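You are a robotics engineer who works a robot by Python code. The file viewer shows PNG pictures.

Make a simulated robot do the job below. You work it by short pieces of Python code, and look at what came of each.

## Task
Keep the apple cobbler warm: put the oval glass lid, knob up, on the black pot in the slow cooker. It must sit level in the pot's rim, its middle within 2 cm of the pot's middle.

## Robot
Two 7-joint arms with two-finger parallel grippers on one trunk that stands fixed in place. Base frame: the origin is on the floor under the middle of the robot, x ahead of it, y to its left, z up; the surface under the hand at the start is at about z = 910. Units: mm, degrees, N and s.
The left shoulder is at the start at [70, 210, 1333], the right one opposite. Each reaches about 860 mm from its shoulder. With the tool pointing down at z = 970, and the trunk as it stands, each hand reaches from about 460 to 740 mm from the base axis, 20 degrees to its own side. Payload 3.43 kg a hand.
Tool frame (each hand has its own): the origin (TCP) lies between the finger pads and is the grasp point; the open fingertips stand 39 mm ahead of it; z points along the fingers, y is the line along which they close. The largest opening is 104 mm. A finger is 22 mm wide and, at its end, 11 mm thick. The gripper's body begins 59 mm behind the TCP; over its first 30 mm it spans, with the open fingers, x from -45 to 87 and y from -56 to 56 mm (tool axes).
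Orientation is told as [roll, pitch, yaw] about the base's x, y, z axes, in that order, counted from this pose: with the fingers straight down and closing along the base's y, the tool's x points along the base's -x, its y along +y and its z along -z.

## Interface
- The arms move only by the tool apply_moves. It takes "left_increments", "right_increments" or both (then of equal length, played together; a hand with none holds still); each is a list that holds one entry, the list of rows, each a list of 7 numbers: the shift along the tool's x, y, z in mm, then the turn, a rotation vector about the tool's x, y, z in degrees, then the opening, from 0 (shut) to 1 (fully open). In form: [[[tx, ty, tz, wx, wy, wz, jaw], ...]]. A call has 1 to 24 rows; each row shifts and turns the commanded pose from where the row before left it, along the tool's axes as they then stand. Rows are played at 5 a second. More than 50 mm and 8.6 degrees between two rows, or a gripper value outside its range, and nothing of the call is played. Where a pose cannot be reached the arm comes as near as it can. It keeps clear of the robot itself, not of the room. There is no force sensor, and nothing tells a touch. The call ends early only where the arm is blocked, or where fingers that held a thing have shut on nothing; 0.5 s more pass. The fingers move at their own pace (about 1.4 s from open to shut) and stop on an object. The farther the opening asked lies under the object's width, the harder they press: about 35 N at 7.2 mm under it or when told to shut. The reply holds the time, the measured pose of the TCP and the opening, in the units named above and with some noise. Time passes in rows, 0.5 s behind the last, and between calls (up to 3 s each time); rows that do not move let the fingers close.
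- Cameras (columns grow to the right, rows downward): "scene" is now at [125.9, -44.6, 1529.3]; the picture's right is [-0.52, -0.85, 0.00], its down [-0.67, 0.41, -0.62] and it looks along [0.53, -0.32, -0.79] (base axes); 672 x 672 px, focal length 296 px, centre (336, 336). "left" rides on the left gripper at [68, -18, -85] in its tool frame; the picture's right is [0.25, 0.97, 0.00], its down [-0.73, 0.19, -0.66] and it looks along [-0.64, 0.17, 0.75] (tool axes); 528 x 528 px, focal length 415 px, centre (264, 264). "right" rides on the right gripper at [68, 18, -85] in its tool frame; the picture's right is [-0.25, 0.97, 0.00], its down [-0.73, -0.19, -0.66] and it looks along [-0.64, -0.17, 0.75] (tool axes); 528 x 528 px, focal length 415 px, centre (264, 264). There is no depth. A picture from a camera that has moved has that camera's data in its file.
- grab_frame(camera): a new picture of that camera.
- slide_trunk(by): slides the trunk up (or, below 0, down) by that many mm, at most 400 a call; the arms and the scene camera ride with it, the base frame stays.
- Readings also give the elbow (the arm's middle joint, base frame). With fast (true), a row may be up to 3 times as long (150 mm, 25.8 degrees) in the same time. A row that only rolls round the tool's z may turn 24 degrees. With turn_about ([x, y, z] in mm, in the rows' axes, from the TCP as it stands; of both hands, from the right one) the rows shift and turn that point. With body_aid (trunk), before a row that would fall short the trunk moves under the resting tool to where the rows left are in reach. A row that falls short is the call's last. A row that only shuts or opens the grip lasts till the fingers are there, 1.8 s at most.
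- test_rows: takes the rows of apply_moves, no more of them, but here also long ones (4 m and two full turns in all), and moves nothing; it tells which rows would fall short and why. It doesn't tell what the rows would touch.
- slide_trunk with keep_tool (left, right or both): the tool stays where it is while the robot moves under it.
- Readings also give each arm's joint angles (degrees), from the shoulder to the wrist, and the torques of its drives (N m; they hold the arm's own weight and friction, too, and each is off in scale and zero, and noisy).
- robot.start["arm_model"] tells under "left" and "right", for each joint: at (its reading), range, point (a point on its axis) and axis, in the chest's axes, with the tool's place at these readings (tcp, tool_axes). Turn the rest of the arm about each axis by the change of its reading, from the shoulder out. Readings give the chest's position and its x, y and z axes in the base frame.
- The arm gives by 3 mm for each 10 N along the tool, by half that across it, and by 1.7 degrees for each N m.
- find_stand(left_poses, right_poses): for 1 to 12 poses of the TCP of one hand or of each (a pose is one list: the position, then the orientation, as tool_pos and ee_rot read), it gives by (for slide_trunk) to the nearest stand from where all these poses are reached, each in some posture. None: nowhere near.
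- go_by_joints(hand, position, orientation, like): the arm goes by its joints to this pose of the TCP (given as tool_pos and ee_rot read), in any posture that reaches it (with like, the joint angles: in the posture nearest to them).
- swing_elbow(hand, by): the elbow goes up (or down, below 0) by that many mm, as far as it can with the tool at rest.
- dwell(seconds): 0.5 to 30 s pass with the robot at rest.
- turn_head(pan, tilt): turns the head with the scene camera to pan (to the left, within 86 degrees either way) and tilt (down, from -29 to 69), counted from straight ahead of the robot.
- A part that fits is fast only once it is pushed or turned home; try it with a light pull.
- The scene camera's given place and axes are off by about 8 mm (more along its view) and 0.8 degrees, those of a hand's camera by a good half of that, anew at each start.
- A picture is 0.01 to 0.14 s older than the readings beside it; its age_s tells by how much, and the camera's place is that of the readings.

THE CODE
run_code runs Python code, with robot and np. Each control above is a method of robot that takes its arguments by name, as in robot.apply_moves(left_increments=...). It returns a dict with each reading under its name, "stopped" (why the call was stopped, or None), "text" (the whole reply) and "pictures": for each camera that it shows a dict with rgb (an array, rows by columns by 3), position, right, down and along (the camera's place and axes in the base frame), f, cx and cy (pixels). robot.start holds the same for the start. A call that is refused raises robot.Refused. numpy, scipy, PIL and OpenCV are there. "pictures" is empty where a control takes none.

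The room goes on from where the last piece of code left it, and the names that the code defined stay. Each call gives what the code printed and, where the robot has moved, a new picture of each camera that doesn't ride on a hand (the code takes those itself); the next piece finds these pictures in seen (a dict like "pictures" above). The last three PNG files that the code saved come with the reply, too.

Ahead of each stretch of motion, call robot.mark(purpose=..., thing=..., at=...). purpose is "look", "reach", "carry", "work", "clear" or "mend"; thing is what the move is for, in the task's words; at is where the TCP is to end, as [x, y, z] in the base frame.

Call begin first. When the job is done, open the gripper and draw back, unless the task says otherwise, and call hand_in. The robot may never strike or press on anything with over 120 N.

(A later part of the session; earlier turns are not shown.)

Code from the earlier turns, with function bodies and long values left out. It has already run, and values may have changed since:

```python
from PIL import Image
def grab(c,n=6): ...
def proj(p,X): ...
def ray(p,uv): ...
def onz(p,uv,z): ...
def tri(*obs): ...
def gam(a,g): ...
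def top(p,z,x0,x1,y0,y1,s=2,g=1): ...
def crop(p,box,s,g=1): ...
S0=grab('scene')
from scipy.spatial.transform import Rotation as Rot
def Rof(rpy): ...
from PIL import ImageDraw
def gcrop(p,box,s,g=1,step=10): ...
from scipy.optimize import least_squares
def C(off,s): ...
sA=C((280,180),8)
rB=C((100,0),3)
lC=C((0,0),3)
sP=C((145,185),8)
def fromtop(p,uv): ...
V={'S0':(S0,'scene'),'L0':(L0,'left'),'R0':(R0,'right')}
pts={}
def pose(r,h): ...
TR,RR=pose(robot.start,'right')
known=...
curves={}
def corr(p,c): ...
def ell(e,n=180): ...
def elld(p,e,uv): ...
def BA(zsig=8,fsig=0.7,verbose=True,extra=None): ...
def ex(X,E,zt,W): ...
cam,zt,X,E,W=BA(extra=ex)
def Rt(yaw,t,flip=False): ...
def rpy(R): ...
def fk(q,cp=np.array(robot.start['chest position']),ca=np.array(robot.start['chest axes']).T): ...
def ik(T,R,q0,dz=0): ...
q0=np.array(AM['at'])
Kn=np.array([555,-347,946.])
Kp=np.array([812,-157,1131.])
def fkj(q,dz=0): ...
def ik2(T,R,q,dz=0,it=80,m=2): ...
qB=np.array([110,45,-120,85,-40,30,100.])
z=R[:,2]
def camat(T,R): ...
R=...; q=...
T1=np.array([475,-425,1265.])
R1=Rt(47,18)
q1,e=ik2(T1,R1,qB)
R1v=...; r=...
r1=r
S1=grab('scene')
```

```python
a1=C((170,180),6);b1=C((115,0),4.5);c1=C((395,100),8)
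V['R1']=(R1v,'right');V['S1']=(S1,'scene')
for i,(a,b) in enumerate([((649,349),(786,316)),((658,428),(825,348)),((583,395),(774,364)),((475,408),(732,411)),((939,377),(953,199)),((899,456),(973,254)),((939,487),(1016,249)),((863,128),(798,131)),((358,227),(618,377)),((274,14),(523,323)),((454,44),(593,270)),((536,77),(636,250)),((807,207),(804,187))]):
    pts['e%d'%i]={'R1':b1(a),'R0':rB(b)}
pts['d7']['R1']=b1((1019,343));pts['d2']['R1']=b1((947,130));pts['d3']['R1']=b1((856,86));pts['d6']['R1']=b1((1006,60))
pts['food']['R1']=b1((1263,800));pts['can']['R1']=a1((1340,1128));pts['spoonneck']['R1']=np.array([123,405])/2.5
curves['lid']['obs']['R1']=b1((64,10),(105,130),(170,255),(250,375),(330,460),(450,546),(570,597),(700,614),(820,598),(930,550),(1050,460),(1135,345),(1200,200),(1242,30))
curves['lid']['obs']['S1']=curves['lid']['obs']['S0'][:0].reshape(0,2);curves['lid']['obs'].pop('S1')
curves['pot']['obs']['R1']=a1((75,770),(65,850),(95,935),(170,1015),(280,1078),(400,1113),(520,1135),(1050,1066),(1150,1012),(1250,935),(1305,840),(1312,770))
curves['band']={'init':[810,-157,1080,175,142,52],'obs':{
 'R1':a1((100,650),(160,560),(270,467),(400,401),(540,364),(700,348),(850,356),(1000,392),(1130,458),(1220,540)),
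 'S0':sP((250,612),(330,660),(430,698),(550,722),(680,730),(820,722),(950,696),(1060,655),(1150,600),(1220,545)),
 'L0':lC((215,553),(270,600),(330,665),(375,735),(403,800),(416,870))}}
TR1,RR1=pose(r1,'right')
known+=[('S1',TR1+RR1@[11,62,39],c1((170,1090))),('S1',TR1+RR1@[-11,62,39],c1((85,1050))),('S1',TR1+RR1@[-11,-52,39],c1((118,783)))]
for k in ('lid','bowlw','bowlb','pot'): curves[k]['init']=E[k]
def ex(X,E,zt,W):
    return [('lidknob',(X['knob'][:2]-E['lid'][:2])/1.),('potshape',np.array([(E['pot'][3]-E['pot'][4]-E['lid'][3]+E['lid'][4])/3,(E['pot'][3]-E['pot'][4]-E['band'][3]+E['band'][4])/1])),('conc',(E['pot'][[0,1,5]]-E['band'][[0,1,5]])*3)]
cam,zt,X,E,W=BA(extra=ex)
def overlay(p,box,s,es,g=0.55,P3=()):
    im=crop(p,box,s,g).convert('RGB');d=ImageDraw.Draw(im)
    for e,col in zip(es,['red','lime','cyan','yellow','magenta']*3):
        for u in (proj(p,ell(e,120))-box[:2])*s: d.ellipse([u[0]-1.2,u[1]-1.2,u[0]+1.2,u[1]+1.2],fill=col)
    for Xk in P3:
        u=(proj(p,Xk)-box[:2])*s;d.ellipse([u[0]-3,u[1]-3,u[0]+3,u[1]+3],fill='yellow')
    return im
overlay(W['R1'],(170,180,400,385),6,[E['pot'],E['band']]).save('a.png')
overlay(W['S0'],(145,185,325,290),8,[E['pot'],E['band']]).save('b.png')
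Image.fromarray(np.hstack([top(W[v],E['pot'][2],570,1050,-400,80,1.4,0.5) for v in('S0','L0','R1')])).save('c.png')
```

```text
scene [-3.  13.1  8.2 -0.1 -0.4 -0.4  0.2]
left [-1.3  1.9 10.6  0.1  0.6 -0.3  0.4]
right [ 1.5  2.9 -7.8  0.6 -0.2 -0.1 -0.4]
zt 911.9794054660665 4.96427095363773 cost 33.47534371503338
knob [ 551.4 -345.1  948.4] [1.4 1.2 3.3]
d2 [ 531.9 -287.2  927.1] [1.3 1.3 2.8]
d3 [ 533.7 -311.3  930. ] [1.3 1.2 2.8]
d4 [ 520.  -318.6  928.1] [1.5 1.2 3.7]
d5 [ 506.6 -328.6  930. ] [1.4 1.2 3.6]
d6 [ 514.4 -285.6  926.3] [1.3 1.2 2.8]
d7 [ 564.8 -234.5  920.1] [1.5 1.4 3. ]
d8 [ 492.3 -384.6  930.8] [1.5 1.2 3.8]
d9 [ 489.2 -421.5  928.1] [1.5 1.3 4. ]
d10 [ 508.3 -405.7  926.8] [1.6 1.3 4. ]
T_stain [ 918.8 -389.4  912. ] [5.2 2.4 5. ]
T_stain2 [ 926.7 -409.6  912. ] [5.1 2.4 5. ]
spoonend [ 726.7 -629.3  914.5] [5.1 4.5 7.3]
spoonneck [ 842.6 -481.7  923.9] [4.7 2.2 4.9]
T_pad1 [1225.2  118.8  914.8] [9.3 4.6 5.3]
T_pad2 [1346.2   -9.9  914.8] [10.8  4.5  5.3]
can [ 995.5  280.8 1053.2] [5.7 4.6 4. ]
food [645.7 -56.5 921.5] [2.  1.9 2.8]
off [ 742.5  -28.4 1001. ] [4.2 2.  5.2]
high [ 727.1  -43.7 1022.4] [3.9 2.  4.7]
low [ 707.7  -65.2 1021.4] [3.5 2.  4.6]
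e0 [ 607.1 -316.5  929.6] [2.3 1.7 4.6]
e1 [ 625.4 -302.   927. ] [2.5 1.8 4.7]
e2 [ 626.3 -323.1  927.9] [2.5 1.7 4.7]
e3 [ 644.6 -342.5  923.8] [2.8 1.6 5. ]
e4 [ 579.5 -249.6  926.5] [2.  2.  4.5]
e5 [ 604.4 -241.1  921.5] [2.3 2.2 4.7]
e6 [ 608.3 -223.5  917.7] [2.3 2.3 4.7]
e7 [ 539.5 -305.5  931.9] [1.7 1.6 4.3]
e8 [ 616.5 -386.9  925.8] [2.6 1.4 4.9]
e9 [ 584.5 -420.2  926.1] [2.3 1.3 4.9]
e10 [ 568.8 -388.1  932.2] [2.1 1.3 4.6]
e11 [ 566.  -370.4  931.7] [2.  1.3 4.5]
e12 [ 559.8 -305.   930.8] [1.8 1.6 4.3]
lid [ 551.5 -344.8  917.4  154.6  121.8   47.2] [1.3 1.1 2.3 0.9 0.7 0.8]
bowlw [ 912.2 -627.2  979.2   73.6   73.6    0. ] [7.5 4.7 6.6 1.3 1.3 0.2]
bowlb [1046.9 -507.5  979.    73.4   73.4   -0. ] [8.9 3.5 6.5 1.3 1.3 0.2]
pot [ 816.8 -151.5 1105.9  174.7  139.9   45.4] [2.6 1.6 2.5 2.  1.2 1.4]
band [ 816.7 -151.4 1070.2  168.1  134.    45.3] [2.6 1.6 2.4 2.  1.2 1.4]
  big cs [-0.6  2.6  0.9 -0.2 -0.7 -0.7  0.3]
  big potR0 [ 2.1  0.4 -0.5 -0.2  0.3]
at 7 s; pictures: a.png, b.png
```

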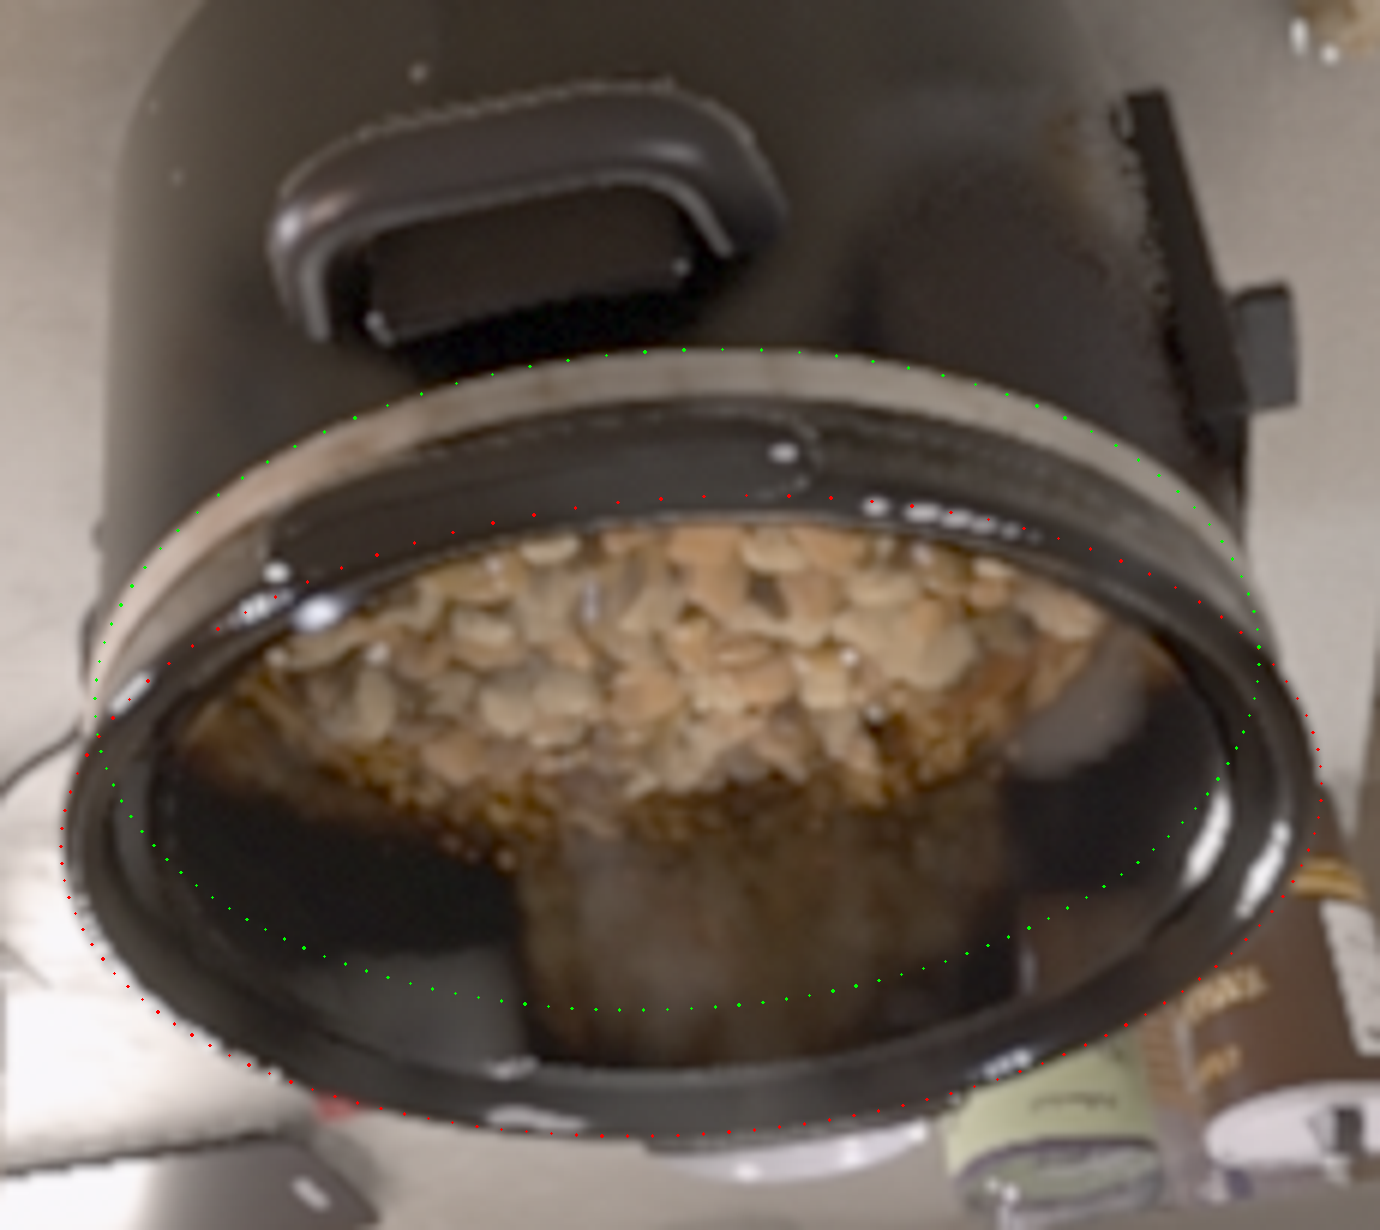

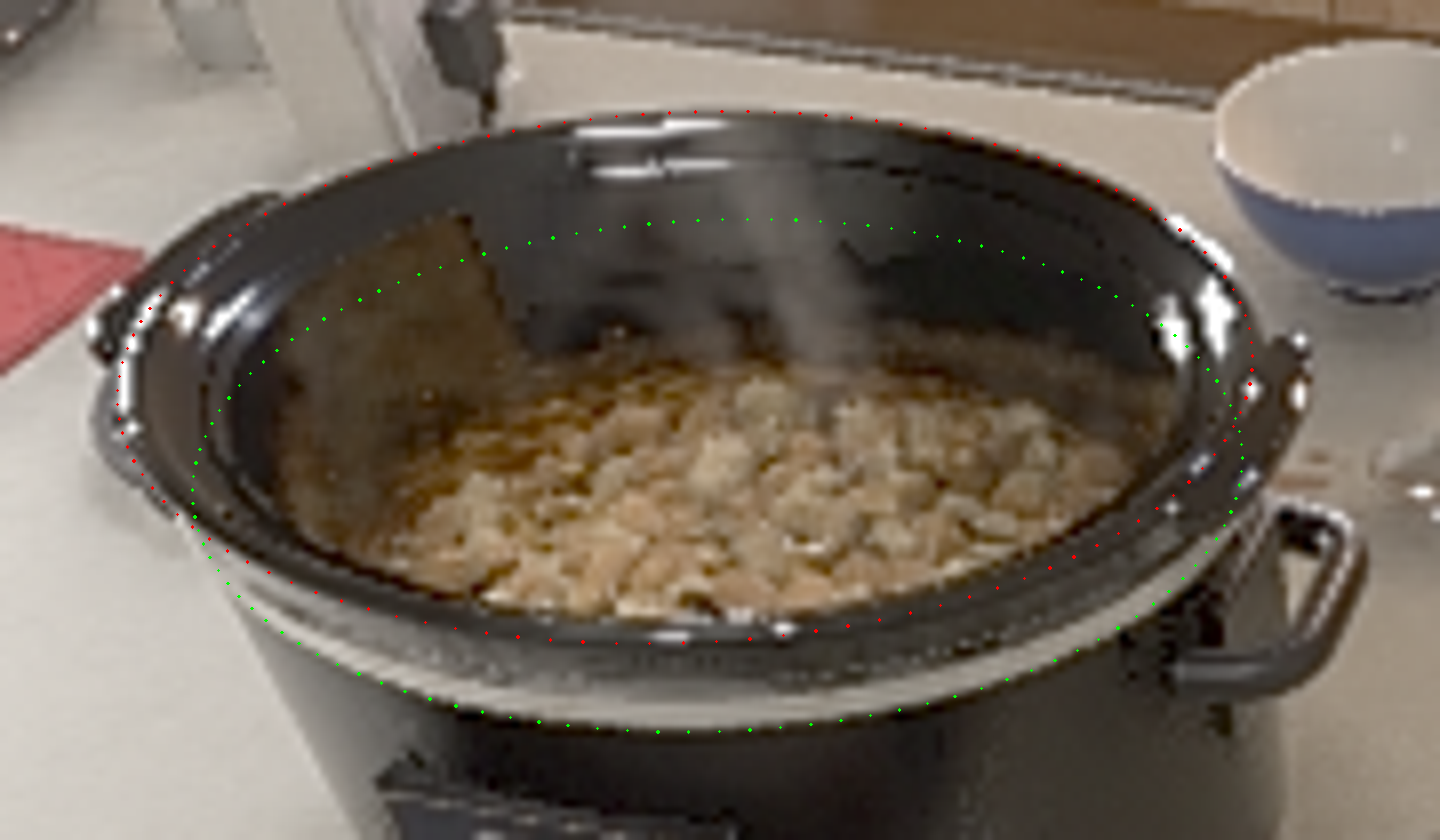

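```python
pe=E['pot']
led={'R1':a1((200,930),(300,1005),(420,1050),(540,1066),(700,1070),(880,1043),(1020,995),(1150,930)),'L0':lC((30,1032),(130,1052),(230,1050),(300,1025),(350,960))}
f=lambda x:np.concatenate([elld(W[v],np.array([pe[0],pe[1],x[0],pe[3]-x[1],pe[4]-x[1],pe[5]]),uv) for v,uv in led.items()])
s=least_squares(f,[1095,20]);print('ledge',s.x,s.fun)
# pot tabs
for nm,o in {'near+':[('R1',a1((815,450))),],'near-':[('R1',a1((268,545))),],'far-':[('R1',a1((640,1146))),('L0',lC((226,1104))),('S0',sP((282,195)))],'far+':[('R1',a1((960,1100))),('L0',lC((398,1035))),('S0',sP((100,350)))]}.items():
    print(nm,[onz(W[v],uv,1099) for v,uv in o])
ksil={'R0':rB((624,190),(640,155),(690,141),(735,155),(765,185),(776,222),(762,256),(720,270),(675,259),(638,228)),
 'R1':b1((585,90),(596,160),(630,228),(670,262),(700,269),(745,252),(772,190),(776,130),(762,55),(745,8),(597,10)),
 'S0':sA((491,1042),(510,1008),(560,998),(620,1005),(665,1025),(681,1057),(665,1085),(630,1095),(510,1070))}
def kres(x,W):
    Rk=Rot.from_euler('z',x[6],degrees=True).as_matrix();o=[]
    for v,uv in ksil.items():
        d=(ray(W[v],uv)@Rk)/x[3:6];c=((W[v]['position']-x[:3])@Rk)/x[3:6]
        d/=np.linalg.norm(d,axis=1,keepdims=True);o.append((np.linalg.norm(np.cross(d,c),axis=1)-1)*20)
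    return np.concatenate(o)
s=least_squares(kres,[551,-345,948,29,20,9,47],args=(W,));print('knob',s.x,s.fun);kn=s.x
crop(S0,(335,298,372,326),30,0.5).save('a.png')
Image.fromarray(np.hstack([top(W[v],1100,600,1030,-360,60,1.5,0.5) for v in('S0','L0','R1')])).save('b.png')
```

```text
ledge [1097.3   22.8] [ 1.5  0.6  0.  -1.2 -1.5 -1.5 -1.2  2.1  0.8  0.9  0.3 -0.5 -1.6]
near+ [array([ 663.8, -236.8, 1099. ])]
near- [array([ 732.8, -306.8, 1099. ])]
far- [array([ 991. ,  -49.1, 1099. ]), array([ 980.6,  -68.9, 1099. ]), array([ 984.8,  -64.7, 1099. ])]
far+ [array([ 921.9,   18.4, 1099. ]), array([ 909.8,    3.3, 1099. ]), array([ 919.6,    5.1, 1099. ])]
knob [ 551.8 -344.9  949.    30.9   19.4   10.5   47.5] [ 0.2 -0.6 -0.3  0.7  0.4 -0.3 -0.5 -0.2  0.6  0.7 -0.7 -0.6 -0.3 -0.2 -0.2 -0.  -0.9 -0.9 -0.1  1.2 -0.   0.6  1.  -0.1 -0.2  0.4 -0.3  0.1 -0.6  0.4]
at 7 s; pictures: a.png, b.png
```

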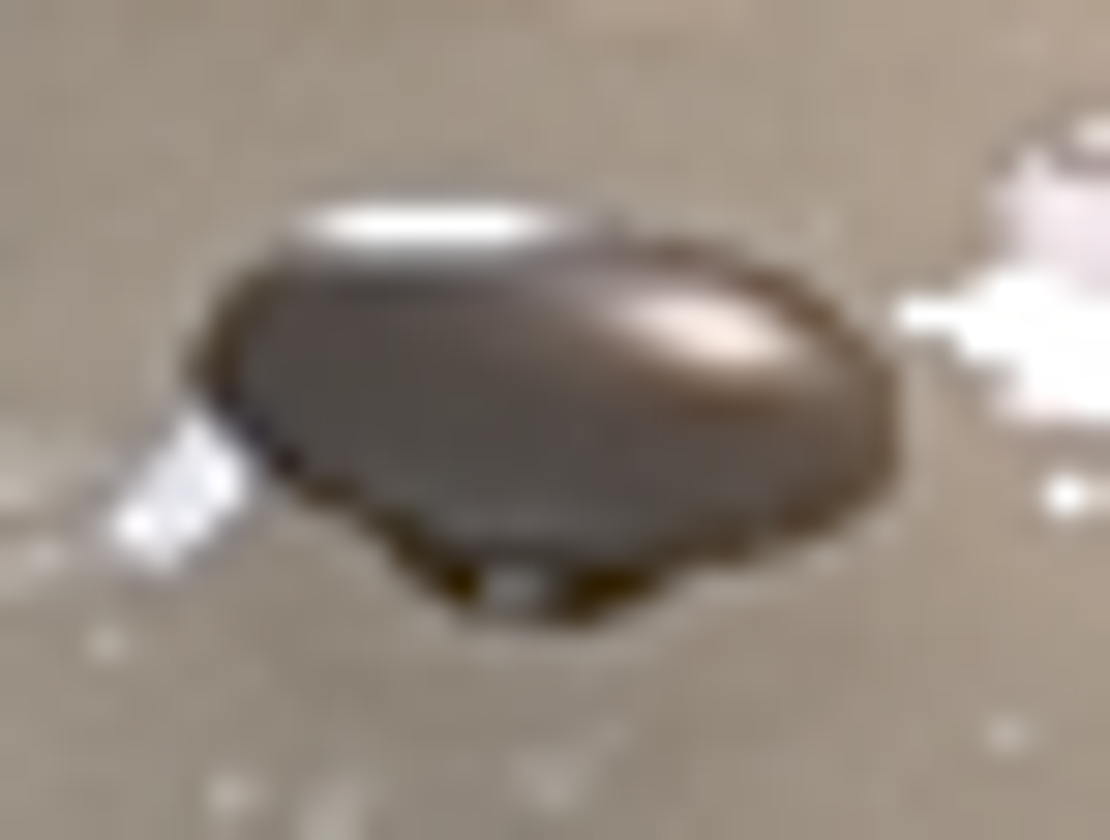

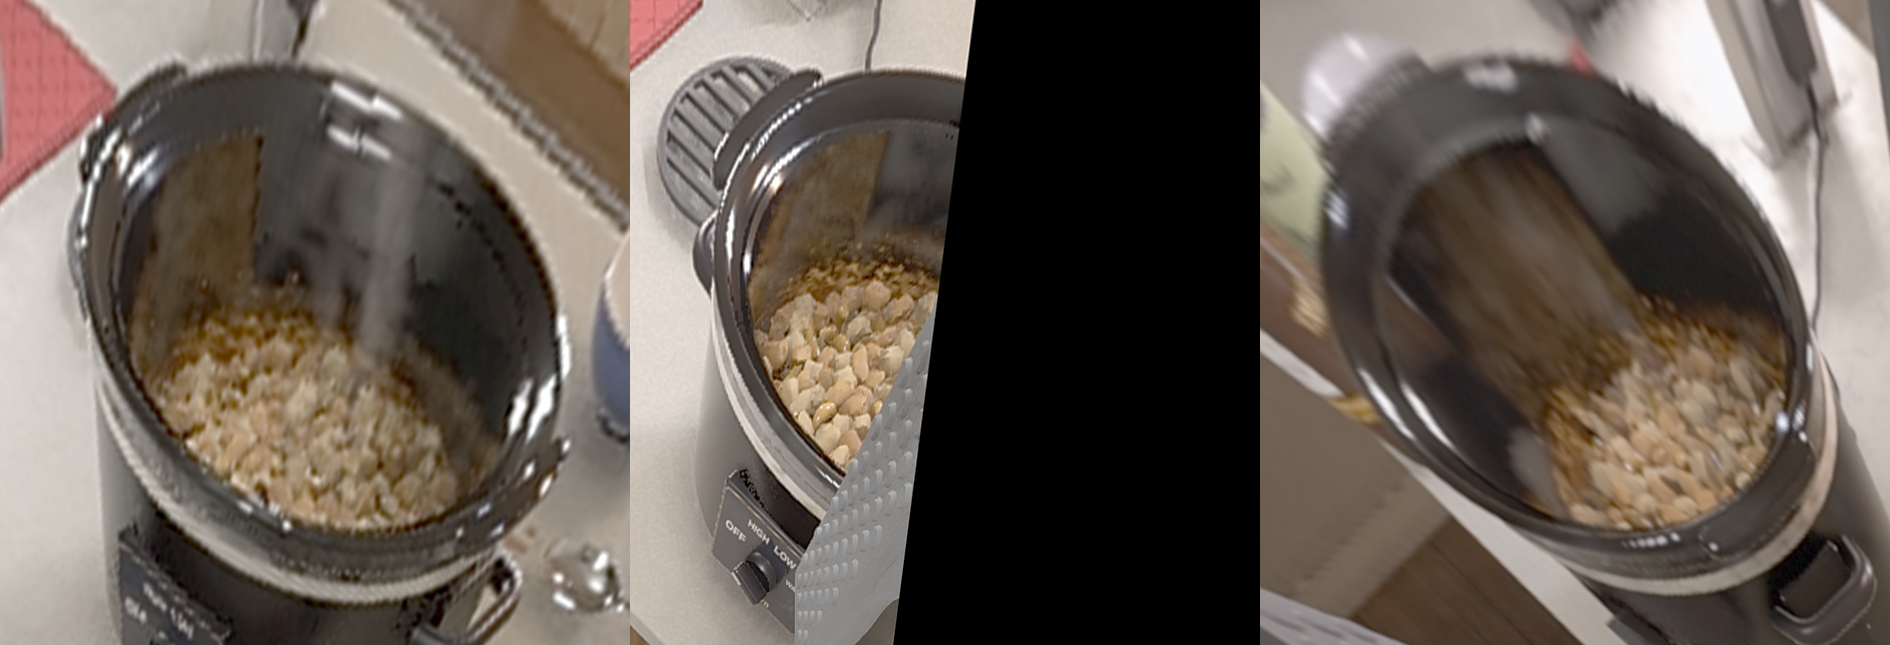

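```python
def rows_from(T0,R0_,poses,jaws):
    rows=[];T,R=T0,R0_
    for (Tn,Rn),j in zip(poses,jaws):
        rows.append([*map(float,R.T@(Tn-T)),*map(float,np.degrees(Rot.from_matrix(R.T@Rn).as_rotvec())),float(j)]);T,R=Tn,Rn
    return rows
def ease(n): s=np.arange(1,n+1)/n;return s*s*(3-2*s)
def line(T0,Ra,Tn,Rb,n):
    w=Rot.from_matrix(Ra.T@Rb).as_rotvec()
    return [(T0+(Tn-T0)*s,Ra@Rot.from_rotvec(w*s).as_matrix()) for s in ease(n)]
RG=Rt(47.3,36);zg=RG[:,2];Kn=kn[:3].copy()
for d in (32,45):
  for zz in (1134,1170):
    print(d,zz,ik2(np.array([818,-151.5,zz])-d*Rt(45,36)[:,2],Rt(45,36),[100,12,-135,30,-25,50,100]))
T2=Kn-112*zg+[0,0,8]
rows=rows_from(T1,R1,line(T1,R1,T2,RG,11),[62/104]*11)
print(robot.test_rows(right_increments=[rows])['text'])
robot.mark(purpose='reach',thing='oval glass lid',at=(Kn-42*zg).tolist())
r=robot.apply_moves(right_increments=[rows]);print(r['text']);r2=r
R2v=grab('right');S2=grab('scene')
crop(R2v,(0,0,528,528),2.5,0.7).save('a.png')
crop(S2,(310,200,480,370),7,0.7).save('b.png')
```

```text
32 1134 (array([  98.5,    8.5, -137. ,   23.1,  -23.9,   50.8,  102.7]), np.float64(0.012875638485643036))
32 1170 (array([ 101.5,    7.7, -138.7,   21.7,  -24.8,   54.5,  103.9]), np.float64(0.0028112056279008973))
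45 1134 (array([ 101.3,   11. , -135.3,   28.8,  -26. ,   48.2,  101.3]), np.float64(0.01144320528504215))
45 1170 (array([ 104.2,    9.9, -137. ,   26.9,  -27. ,   52.1,  102.3]), np.float64(0.008224848948772063))
every row is in reach
time: 9.2
left_tool_pos: [509.2, 68.2, 1358.1]
left_ee_rot: [0.1, 0.1, 0.0]
left_finger_gap: 104.0
left_joint angles: [139.7, 5.6, -118.6, 76.7, -83.9, 52.5, 150.9]
left_joint torques: [19.43, 2.73, 4.9, -5.52, -0.04, -0.3, 0.07]
left_elbow: [314.5, 216.0, 1593.1]
right_tool_pos: [506.5, -392.7, 1047.8]
right_ee_rot: [0.1, -36.1, 47.3]
right_finger_gap: 62.1
right_joint angles: [106.7, 76.3, -125.1, 100.9, -37.0, 14.0, 70.4]
right_joint torques: [12.51, -4.35, 9.18, -0.2, 1.25, 0.28, -0.08]
right_elbow: [179.8, -549.4, 1348.5]
right joints allow a turn about the tool's z of: [100.0, -240.0]
trunk travel left (down, up): [-828.0, 112.0]
chest position: [3.7, -2.1, 1333.5]
chest axes: [[1.0, 0.0, -0.0035], [0.0, 1.0, 0.0021], [0.0035, -0.0021, 1.0]]
head pan, tilt: [-31.2, 51.7]
at 9 s; pictures: scene, a.png, b.png
```

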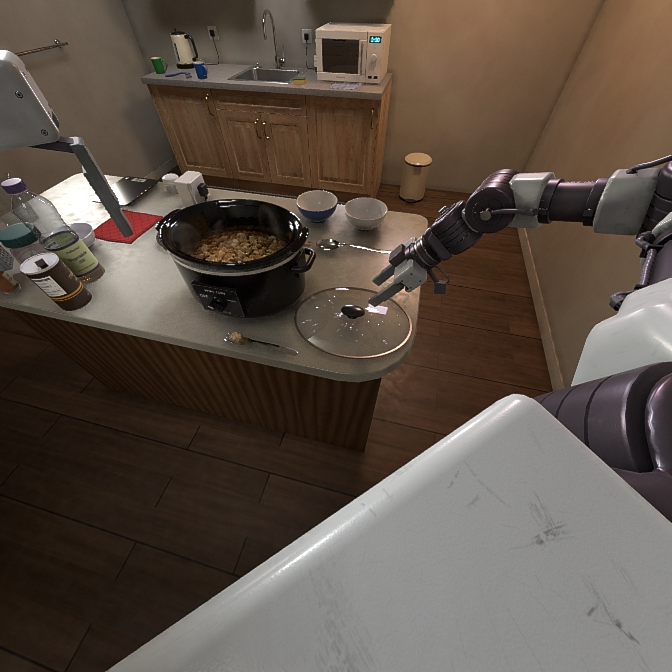

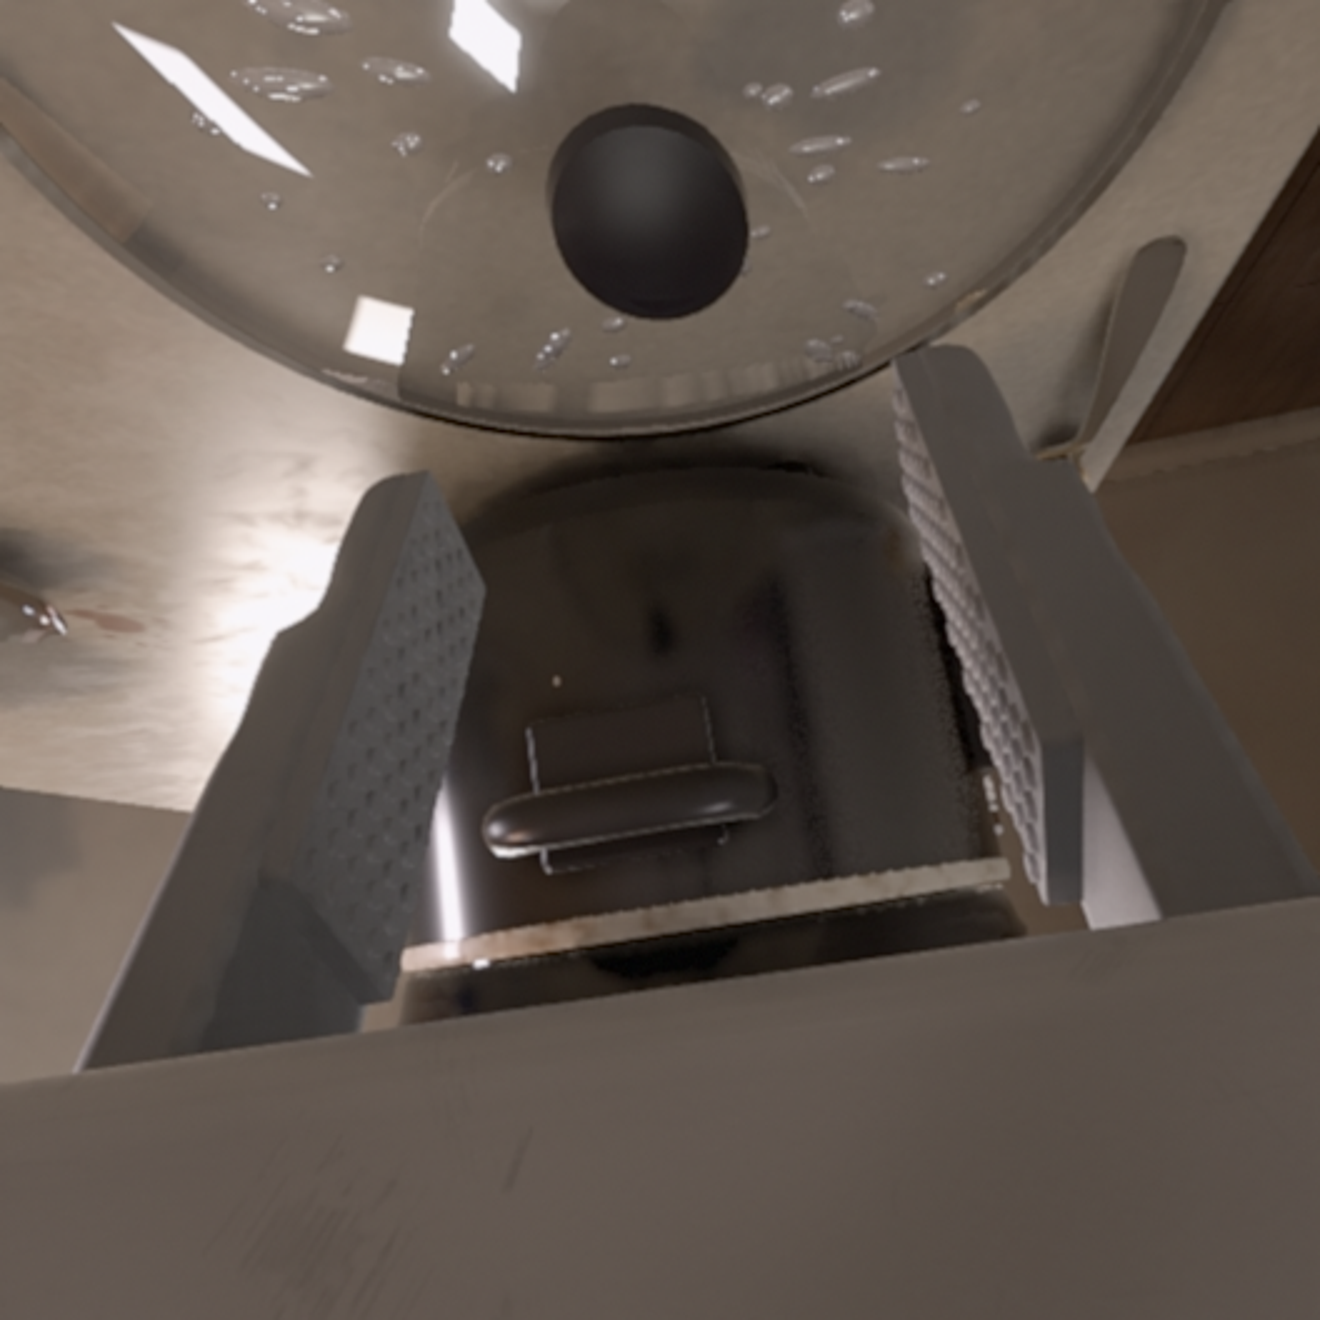

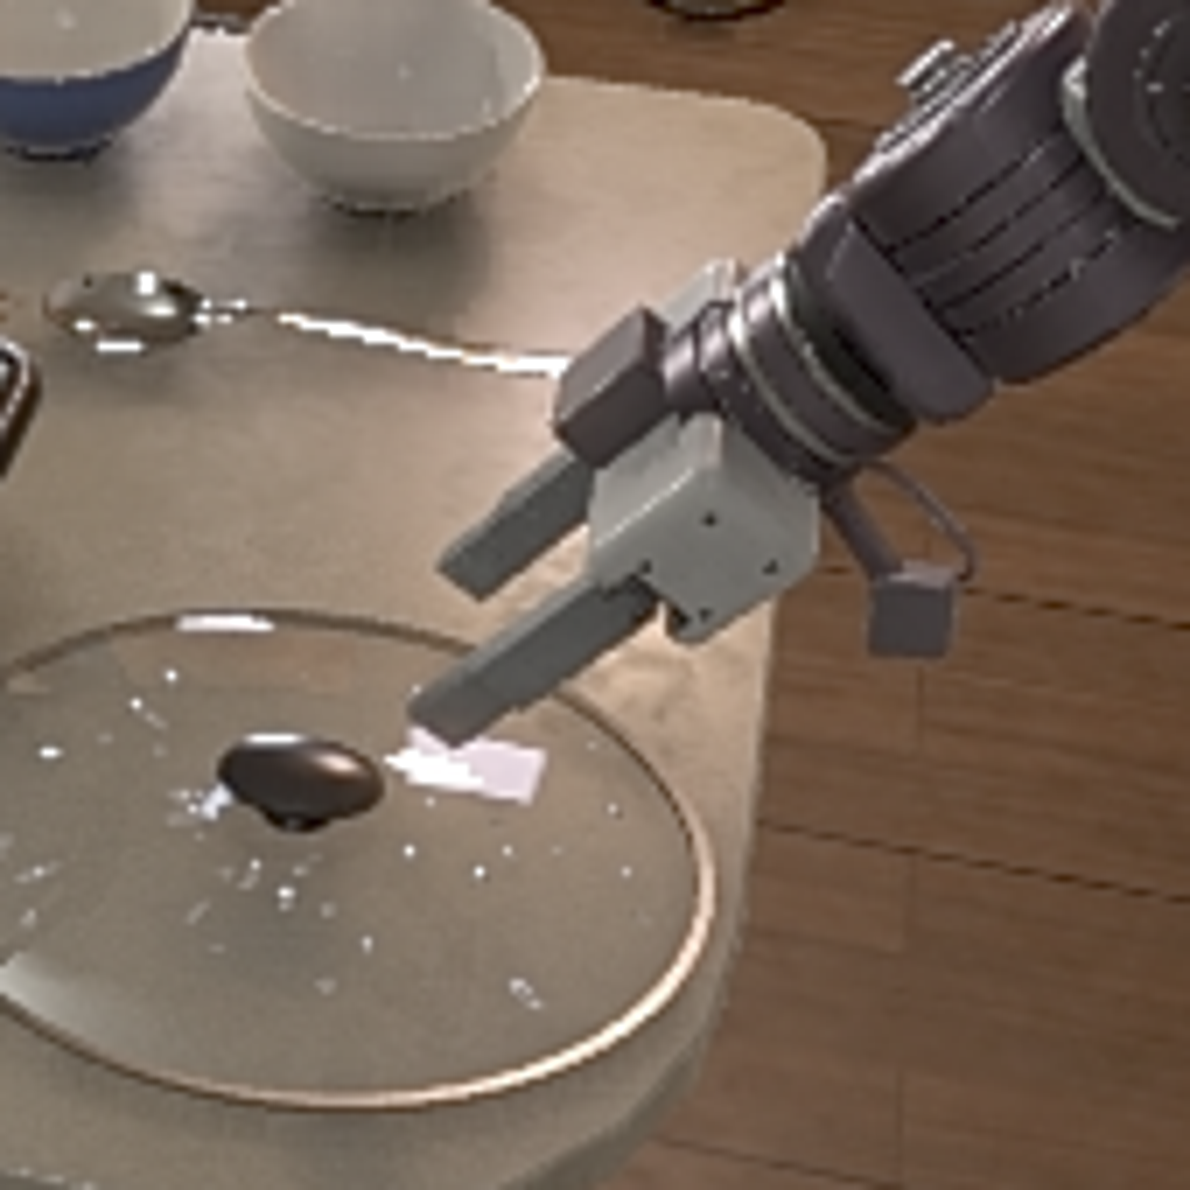

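```python
f2=C((0,0),2.5);s2=C((310,200),7)
V['R2']=(R2v,'right');V['S2']=(S2,'scene')
for k,uv in {'e0':(614,324),'e1':(620,360),'e2':(553,347),'e3':(459,358),'e4':(862,309),'e5':(820,351),'e7':(821,175),'e8':(332,264),'e9':(206,124),'e10':(406,142),'e11':(498,162),'e12':(760,232),'d7':(935,278),'d2':(903,164),'d3':(820,145),'d4':(846,82),'d5':(856,12),'d6':(970,106),'T_stain':(108,620)}.items(): pts[k]['R2']=f2(uv)
curves['lid']['obs']['R2']=f2((450,414),(600,433),(750,412),(850,375),(200,298),(100,228),(1060,228),(1150,120))
curves['band']['obs']['R2']=f2((480,935),(600,916),(750,892),(900,870))
ksil['R2']=f2((552,200),(562,160),(595,132),(640,125),(690,139),(728,175),(747,225),(738,275),(705,308),(660,319),(615,308),(575,270))
for k in curves: curves[k]['init']=E[k]
pts['knob']['R2']=f2((649,222))
pts['knob']['S2']=s2((301,775));pts['spoonneck']['S2']=s2((215,312))
cam,zt,X,E,W=BA(extra=ex)
s=least_squares(kres,[551,-345,948,29,20,9,47],args=(W,));print('knob',s.x,s.fun);kn=s.x
TR2,RR2=pose(r2,'right')
def tool_on_x(p,T,R,uv,x):
    o=R.T@(p['position']-T);d=R.T@ray(p,uv);return o+d*(x-o[0])/d[0]
for uv,x in [((429,471),11),((486,590),-11),((892,358),11)]: print('62',tool_on_x(W['R2'],TR2,RR2,f2(uv),x))
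for uv,x in [((304,476),11),((367,587),-11),((1045,296),11),((1046,436),-11)]: print('104',tool_on_x(W['R1'],TR1,RR1,f2(uv),x))
def tool_on_y(p,T,R,uv,y):
    o=R.T@(p['position']-T);d=R.T@ray(p,uv);return o+d*(y-o[1])/d[1]
for uv,y in [((453,748),41),((408,713),41),((480,602),-31),((438,568),-31)]: print('S',tool_on_y(W['S2'],TR2,RR2,s2(uv),y))
print('knob in tool',RR2.T@(kn[:3]-TR2))
```

```text
scene [-1.4 12.7  7.9 -0.2 -0.6 -0.6  0.1]
left [-1.8  2.  10.8  0.2  0.8 -0.3  0.2]
right [ 1.   3.2 -8.3  0.6 -0.1 -0.3 -0.3]
zt 912.0577234429512 2.2588780857448745 cost 45.567337616658826
knob [ 552.2 -345.   946.9] [1.1 0.9 1.3]
d2 [ 531.3 -287.1  927.8] [1.  1.  1.4]
d3 [ 533.5 -311.2  930.3] [1.  1.  1.4]
d4 [ 519.1 -318.2  930. ] [1.  1.1 1.4]
d5 [ 506.5 -328.4  930.1] [1.  1.  1.4]
d6 [ 513.9 -285.3  926.3] [0.9 1.  1.4]
d7 [ 564.3 -234.2  920.4] [1.  1.2 1.4]
d8 [ 492.4 -384.5  929.9] [1.3 1.1 3.6]
d9 [ 489.4 -421.5  927.2] [1.4 1.2 3.7]
d10 [ 508.6 -405.7  925.9] [1.4 1.2 3.7]
T_stain [ 918.8 -387.9  912.1] [3.3 1.9 2.2]
T_stain2 [ 926.7 -408.   912. ] [3.1 2.1 2.3]
spoonend [ 728.4 -629.1  913.1] [4.8 4.1 6.9]
spoonneck [ 841.9 -480.5  925. ] [3.7 1.8 3.7]
T_pad1 [1223.5  122.   914.9] [6.9 3.9 3. ]
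T_pad2 [1344.3   -6.4  914.9] [8. 4. 3.]
can [ 994.   283.3 1053.2] [4.6 3.9 3.1]
food [645.1 -55.4 920.9] [1.6 1.7 2.2]
off [ 741.9  -27.1 1000.8] [4.  1.8 5. ]
high [ 726.6  -42.5 1022.1] [3.7 1.8 4.6]
low [ 707.4  -64.1 1021. ] [3.4 1.8 4.4]
e0 [ 606.6 -315.9  929.9] [1.3 1.1 1.5]
e1 [ 625.2 -301.2  926.6] [1.3 1.2 1.5]
e2 [ 626.9 -322.1  926.3] [1.3 1.2 1.5]
e3 [ 644.2 -341.8  924.2] [1.4 1.1 1.6]
e4 [ 579.9 -248.5  924.4] [1.1 1.3 1.5]
e5 [ 603.9 -240.9  921.9] [1.2 1.3 1.5]
e6 [ 608.  -222.8  917.2] [2.1 2.2 4.3]
e7 [ 539.7 -305.1  930.9] [1.  1.1 1.4]
e8 [ 616.5 -386.3  925.9] [1.4 1.  1.5]
e9 [ 584.3 -420.3  927.3] [1.4 1.  1.6]
e10 [ 569.5 -387.7  930.5] [1.2 1.  1.5]
e11 [ 566.  -370.   931.3] [1.2 1.  1.5]
e12 [ 559.8 -305.1  931.2] [1.1 1.1 1.5]
lid [ 552.1 -344.1  914.6  155.5  122.3   47.7] [1.  1.  1.3 0.7 0.6 0.8]
bowlw [ 914.2 -626.3  978.    73.8   73.8    0. ] [6.8 4.1 5.8 1.2 1.2 0.2]
bowlb [1048.3 -505.7  978.2   73.5   73.5   -0. ] [8.  3.1 5.6 1.2 1.2 0.2]
pot [ 815.7 -150.3 1106.   175.1  139.8   45.4] [2.1 1.5 2.  2.  1.1 1.3]
band [ 815.7 -150.2 1071.3  169.1  134.4   45.4] [2.1 1.5 1.7 1.8 1.1 1.3]
  big cs [-0.3  2.5  0.9 -0.4 -1.  -0.9  0.2]
  big left [-0.6  0.7  1.8  0.4  2.1 -0.9  0.3]
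  big lidR2 [-0.6  0.1 -0.4 -1.  -2.5 -0.3  0.1  0.8]
knob [ 552.  -344.5  949.1   30.7   19.3    6.9   48.1] [ 0.4 -0.1  0.2  1.   0.5 -0.4 -0.5 -0.2  0.5  0.7 -0.6 -0.6 -0.3 -0.1 -0.1 -0.  -0.9 -0.8  0.2  1.6  0.3  0.7  1.2  0.5  0.3  0.7 -0.1  1.3  1.2  1.3 -0.3
  0.  -0.7 -1.6 -1.8 -1.6 -0.9 -0.3 -0.3 -0.4 -0.4 -1. ]
62 [ 11.  -29.2  26.5]
62 [-11.  -29.9  29.1]
62 [11.  31.9 27.7]
104 [ 11.  -50.1  33.5]
104 [-11.  -51.5  36.9]
104 [11.  50.7 34.7]
104 [-11.   51.4  38. ]
S [ 8.7 41.  30.7]
S [-11.9  41.   29.8]
S [  8.7 -31.   31. ]
S [-11.7 -31.   30.2]
knob in tool [  4.6  -0.9 118.8]
at 9 s; pictures: none, as the robot has not moved
```

```python
Kn=np.array([552.1,-344.6,947.5]);kt=np.array([1.5,0,18.])
for t in (36,38,40,42):
  Rp=Rt(45,t)
  for zz in (1130,1175):
    K=np.array([816.5,-150.5,zz]);q,e=ik2(K-Rp@kt,Rp,[100,12,-135,30,-25,50,100])
    m=0
    while ik2(K+[m+2,0,0]-Rp@kt,Rp,q)[1]<0.3 and m<60: m+=2
    print(t,zz,q,round(e,2),'margin',m)
  Rg=Rt(47.7,t)
  ps=[(Kn-Rg@kt,Rg),(Kn+[-25,-25,40]-Rg@kt,Rg),(Kn+[-25,-25,235]-Rg@kt,Rg),(np.array([816.5,-150.5,1180])-Rp@kt,Rp),(np.array([816.5,-150.5,1130])-Rp@kt,Rp),(np.array([824,-150.5,1130])-Rp@kt,Rp)]
  print(robot.test_rows(right_increments=[rows_from(T2,RG,ps,[.5]*6)])['text'])
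# stem foot
d=ray(W['S0'],np.array([352.7,319.]));o=W['S0']['position']
for z in (930,933,936): p=o+d*(z-o[2])/d[2];print(z,np.linalg.norm(p[:2]-Kn[:2]))
print('stem width',9.3/296*np.dot(Kn-o,W['S0']['along']))
print('handle',tri((W['R2'],f2((630,805))),(W['R1'],a1((525,145)))))
```

```text
36 1130 [  94.5    5.3 -140.3   15.3  -19.5   54.7  106.4] 0.05 margin 2
36 1175 [  98.4    4.9 -142.3   14.8  -20.2   58.6  108.3] 0.01 margin 2
right hand would fall short: row 6 (row 6: joint 3 at its end (1 is at the shoulder); short by 7.0 mm and 0.0 degrees; no clear posture reaches the last pose from here; it does with the tool turned by [-17.0, -17.0, -18.0] degrees about the base axes; with body_aid the robot looks for a place from which the rows are in reach)
38 1130 [  96.3    8.4 -135.    22.4  -22.    48.7  102.5] 0.02 margin 6
38 1175 [ 100.4    7.9 -136.5   22.   -23.8   52.3  103.7] 0.05 margin 6
every row is in reach
40 1130 [  97.1   11.2 -131.5   27.7  -22.2   44.4  101. ] 0.02 margin 12
40 1175 [ 101.4   10.7 -132.7   27.6  -24.3   47.5  102. ] 0.05 margin 12
every row is in reach
42 1130 [  97.4   13.5 -128.8   31.7  -21.6   41.   100. ] 0.0 margin 14
42 1175 [ 101.8   13.2 -129.7   31.9  -24.    43.8  101. ] 0.0 margin 16
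every row is in reach
930 12.12005226431548
933 14.754761875117744
936 17.38984761943287
stem width 24.198360117820602
handle (array([ 669.5, -287.8, 1046.6]), [array([ 0.3, -0. ]), array([-0.2,  0. ])])
at 9 s; pictures: scene
```

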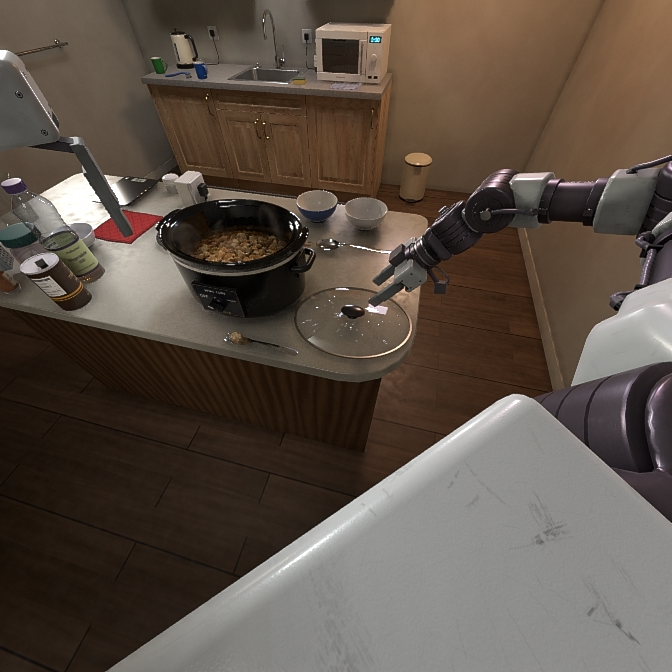

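```python
Rg=Rt(47.7,40);T3=Kn-Rg@kt;print(T3)
rows=rows_from(T2,RG,line(T2,RG,T3,Rg,8),[52/104]*8)
robot.mark(purpose='reach',thing='oval glass lid',at=T3.tolist())
r=robot.apply_moves(right_increments=[rows]);print(r['text']);r3=r
R3v=grab('right');S3=grab('scene')
W3=corr(R3v,cam['right']);WS3=corr(S3,cam['scene'])
yk=Rg[:,1]
overlay(W3,(0,0,528,528),2.5,[E['lid']],0.7,[Kn,Kn+19.3*yk,Kn-19.3*yk,Kn+26*yk,Kn-26*yk]).save('a.png')
crop(S3,(310,250,440,370),9,0.7).save('b.png')
```

```text
[ 545.1 -352.3  962.3]
time: 12.1
left_tool_pos: [509.3, 68.1, 1358.1]
left_ee_rot: [0.1, 0.1, 0.0]
left_finger_gap: 104.0
left_joint angles: [139.7, 5.6, -118.5, 76.7, -84.0, 52.5, 150.9]
left_joint torques: [19.14, 3.17, 4.55, -5.23, -0.06, -0.33, 0.14]
left_elbow: [310.2, 216.3, 1594.3]
right_tool_pos: [543.3, -351.7, 962.4]
right_ee_rot: [0.0, -39.8, 47.7]
right_finger_gap: 51.9
right_joint angles: [85.3, 66.2, -119.8, 91.8, -18.6, 11.7, 70.4]
right_joint torques: [14.97, 1.4, 8.68, -0.51, 1.43, 0.38, -0.1]
right_elbow: [236.7, -522.6, 1302.5]
right joints allow a turn about the tool's z of: [110.0, -250.0]
trunk travel left (down, up): [-828.0, 112.0]
chest position: [5.1, -3.0, 1333.9]
chest axes: [[1.0, 0.0, -0.0038], [0.0, 1.0, 0.0019], [0.0038, -0.0019, 1.0]]
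head pan, tilt: [-31.2, 51.7]
at 12 s; pictures: scene, a.png, b.png
```

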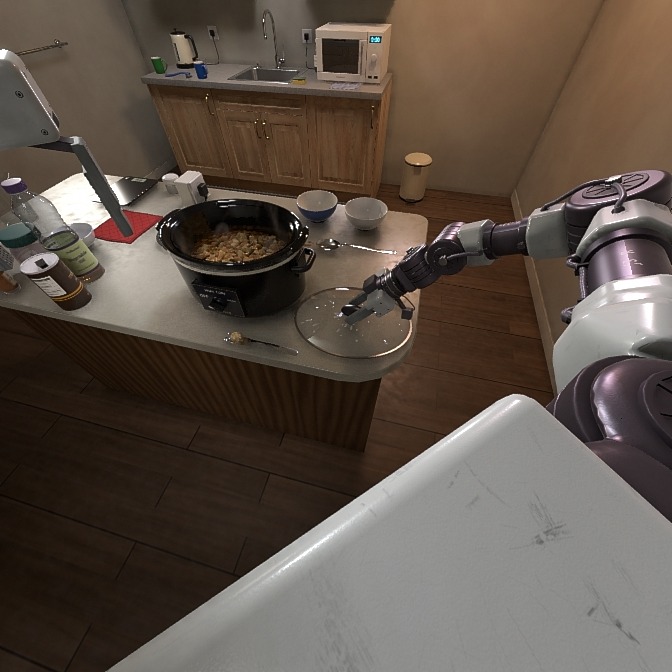

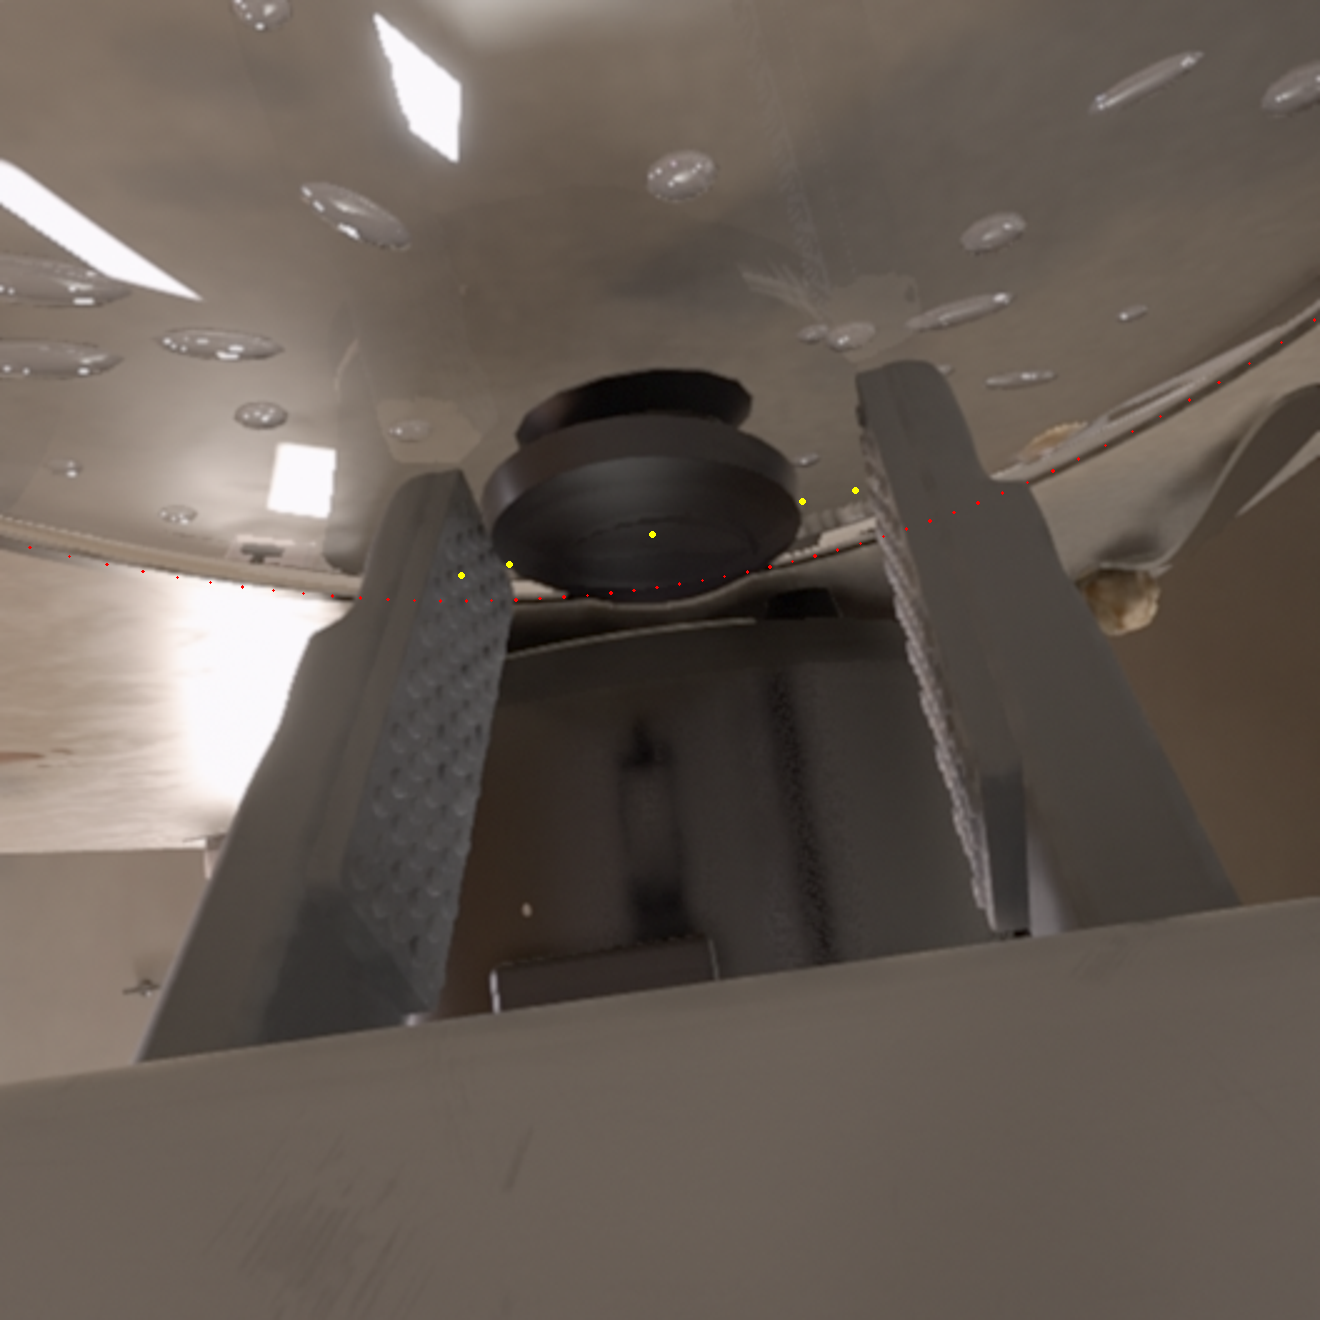

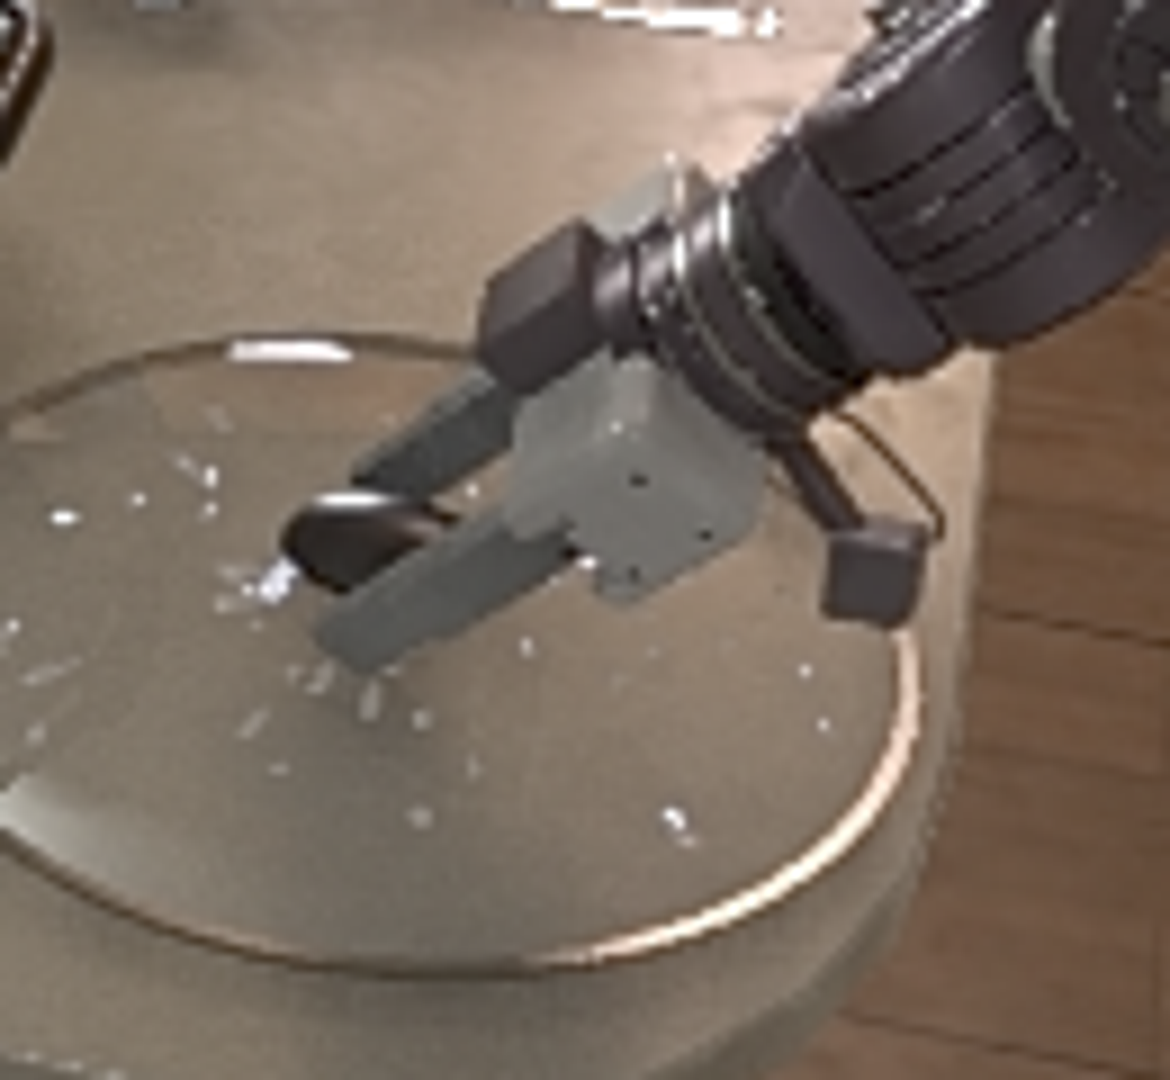

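```python
TR3,RR3=pose(r3,'right')
for uv,x in [((458,469),11),((514,595),-11),((855,374),11)]:
    p=tool_on_x(W3,TR3,RR3,f2(uv),x);print('52',p,TR3+RR3@p)
up=f2((492,530),(530,490),(590,465),(660,456),(730,461),(785,487),(800,512))
dn=f2((483,490),(520,450),(580,425),(650,415),(720,421),(775,445),(794,468))
f=lambda x:np.concatenate([elld(W3,np.array([x[0],x[1],x[2],30.7,x[4],47.7]),up),elld(W3,np.array([x[0],x[1],x[3],30.7,x[4],47.7]),dn),(x[:2]-Kn[:2])/1.])
s=least_squares(f,[552,-344.5,947,943,19.5]);print(s.x,s.fun)
print('band in tool',RR3.T@(s.x[:3]-TR3),RR3.T@(s.x[[0,1,3]]-TR3))
```

```text
52 [ 11.  -25.8  28.5] [ 569.  -361.9  933.5]
52 [-11.  -25.9  29.1] [ 580.7 -349.1  947.1]
52 [11. 27. 29.] [ 530.2 -326.1  933.1]
[ 552.2 -344.4  948.9  944.3   19.2] [-0.6 -0.7  0.1  0.2  0.8 -0.2 -1.2  1.1 -0.3 -0.5 -0.3  0.3  0.6  0.4  0.1  0.2]
band in tool [-0.1 -1.7 17.7] [ 2.8 -1.7 21.2]
at 12 s; pictures: none, as the robot has not moved
```

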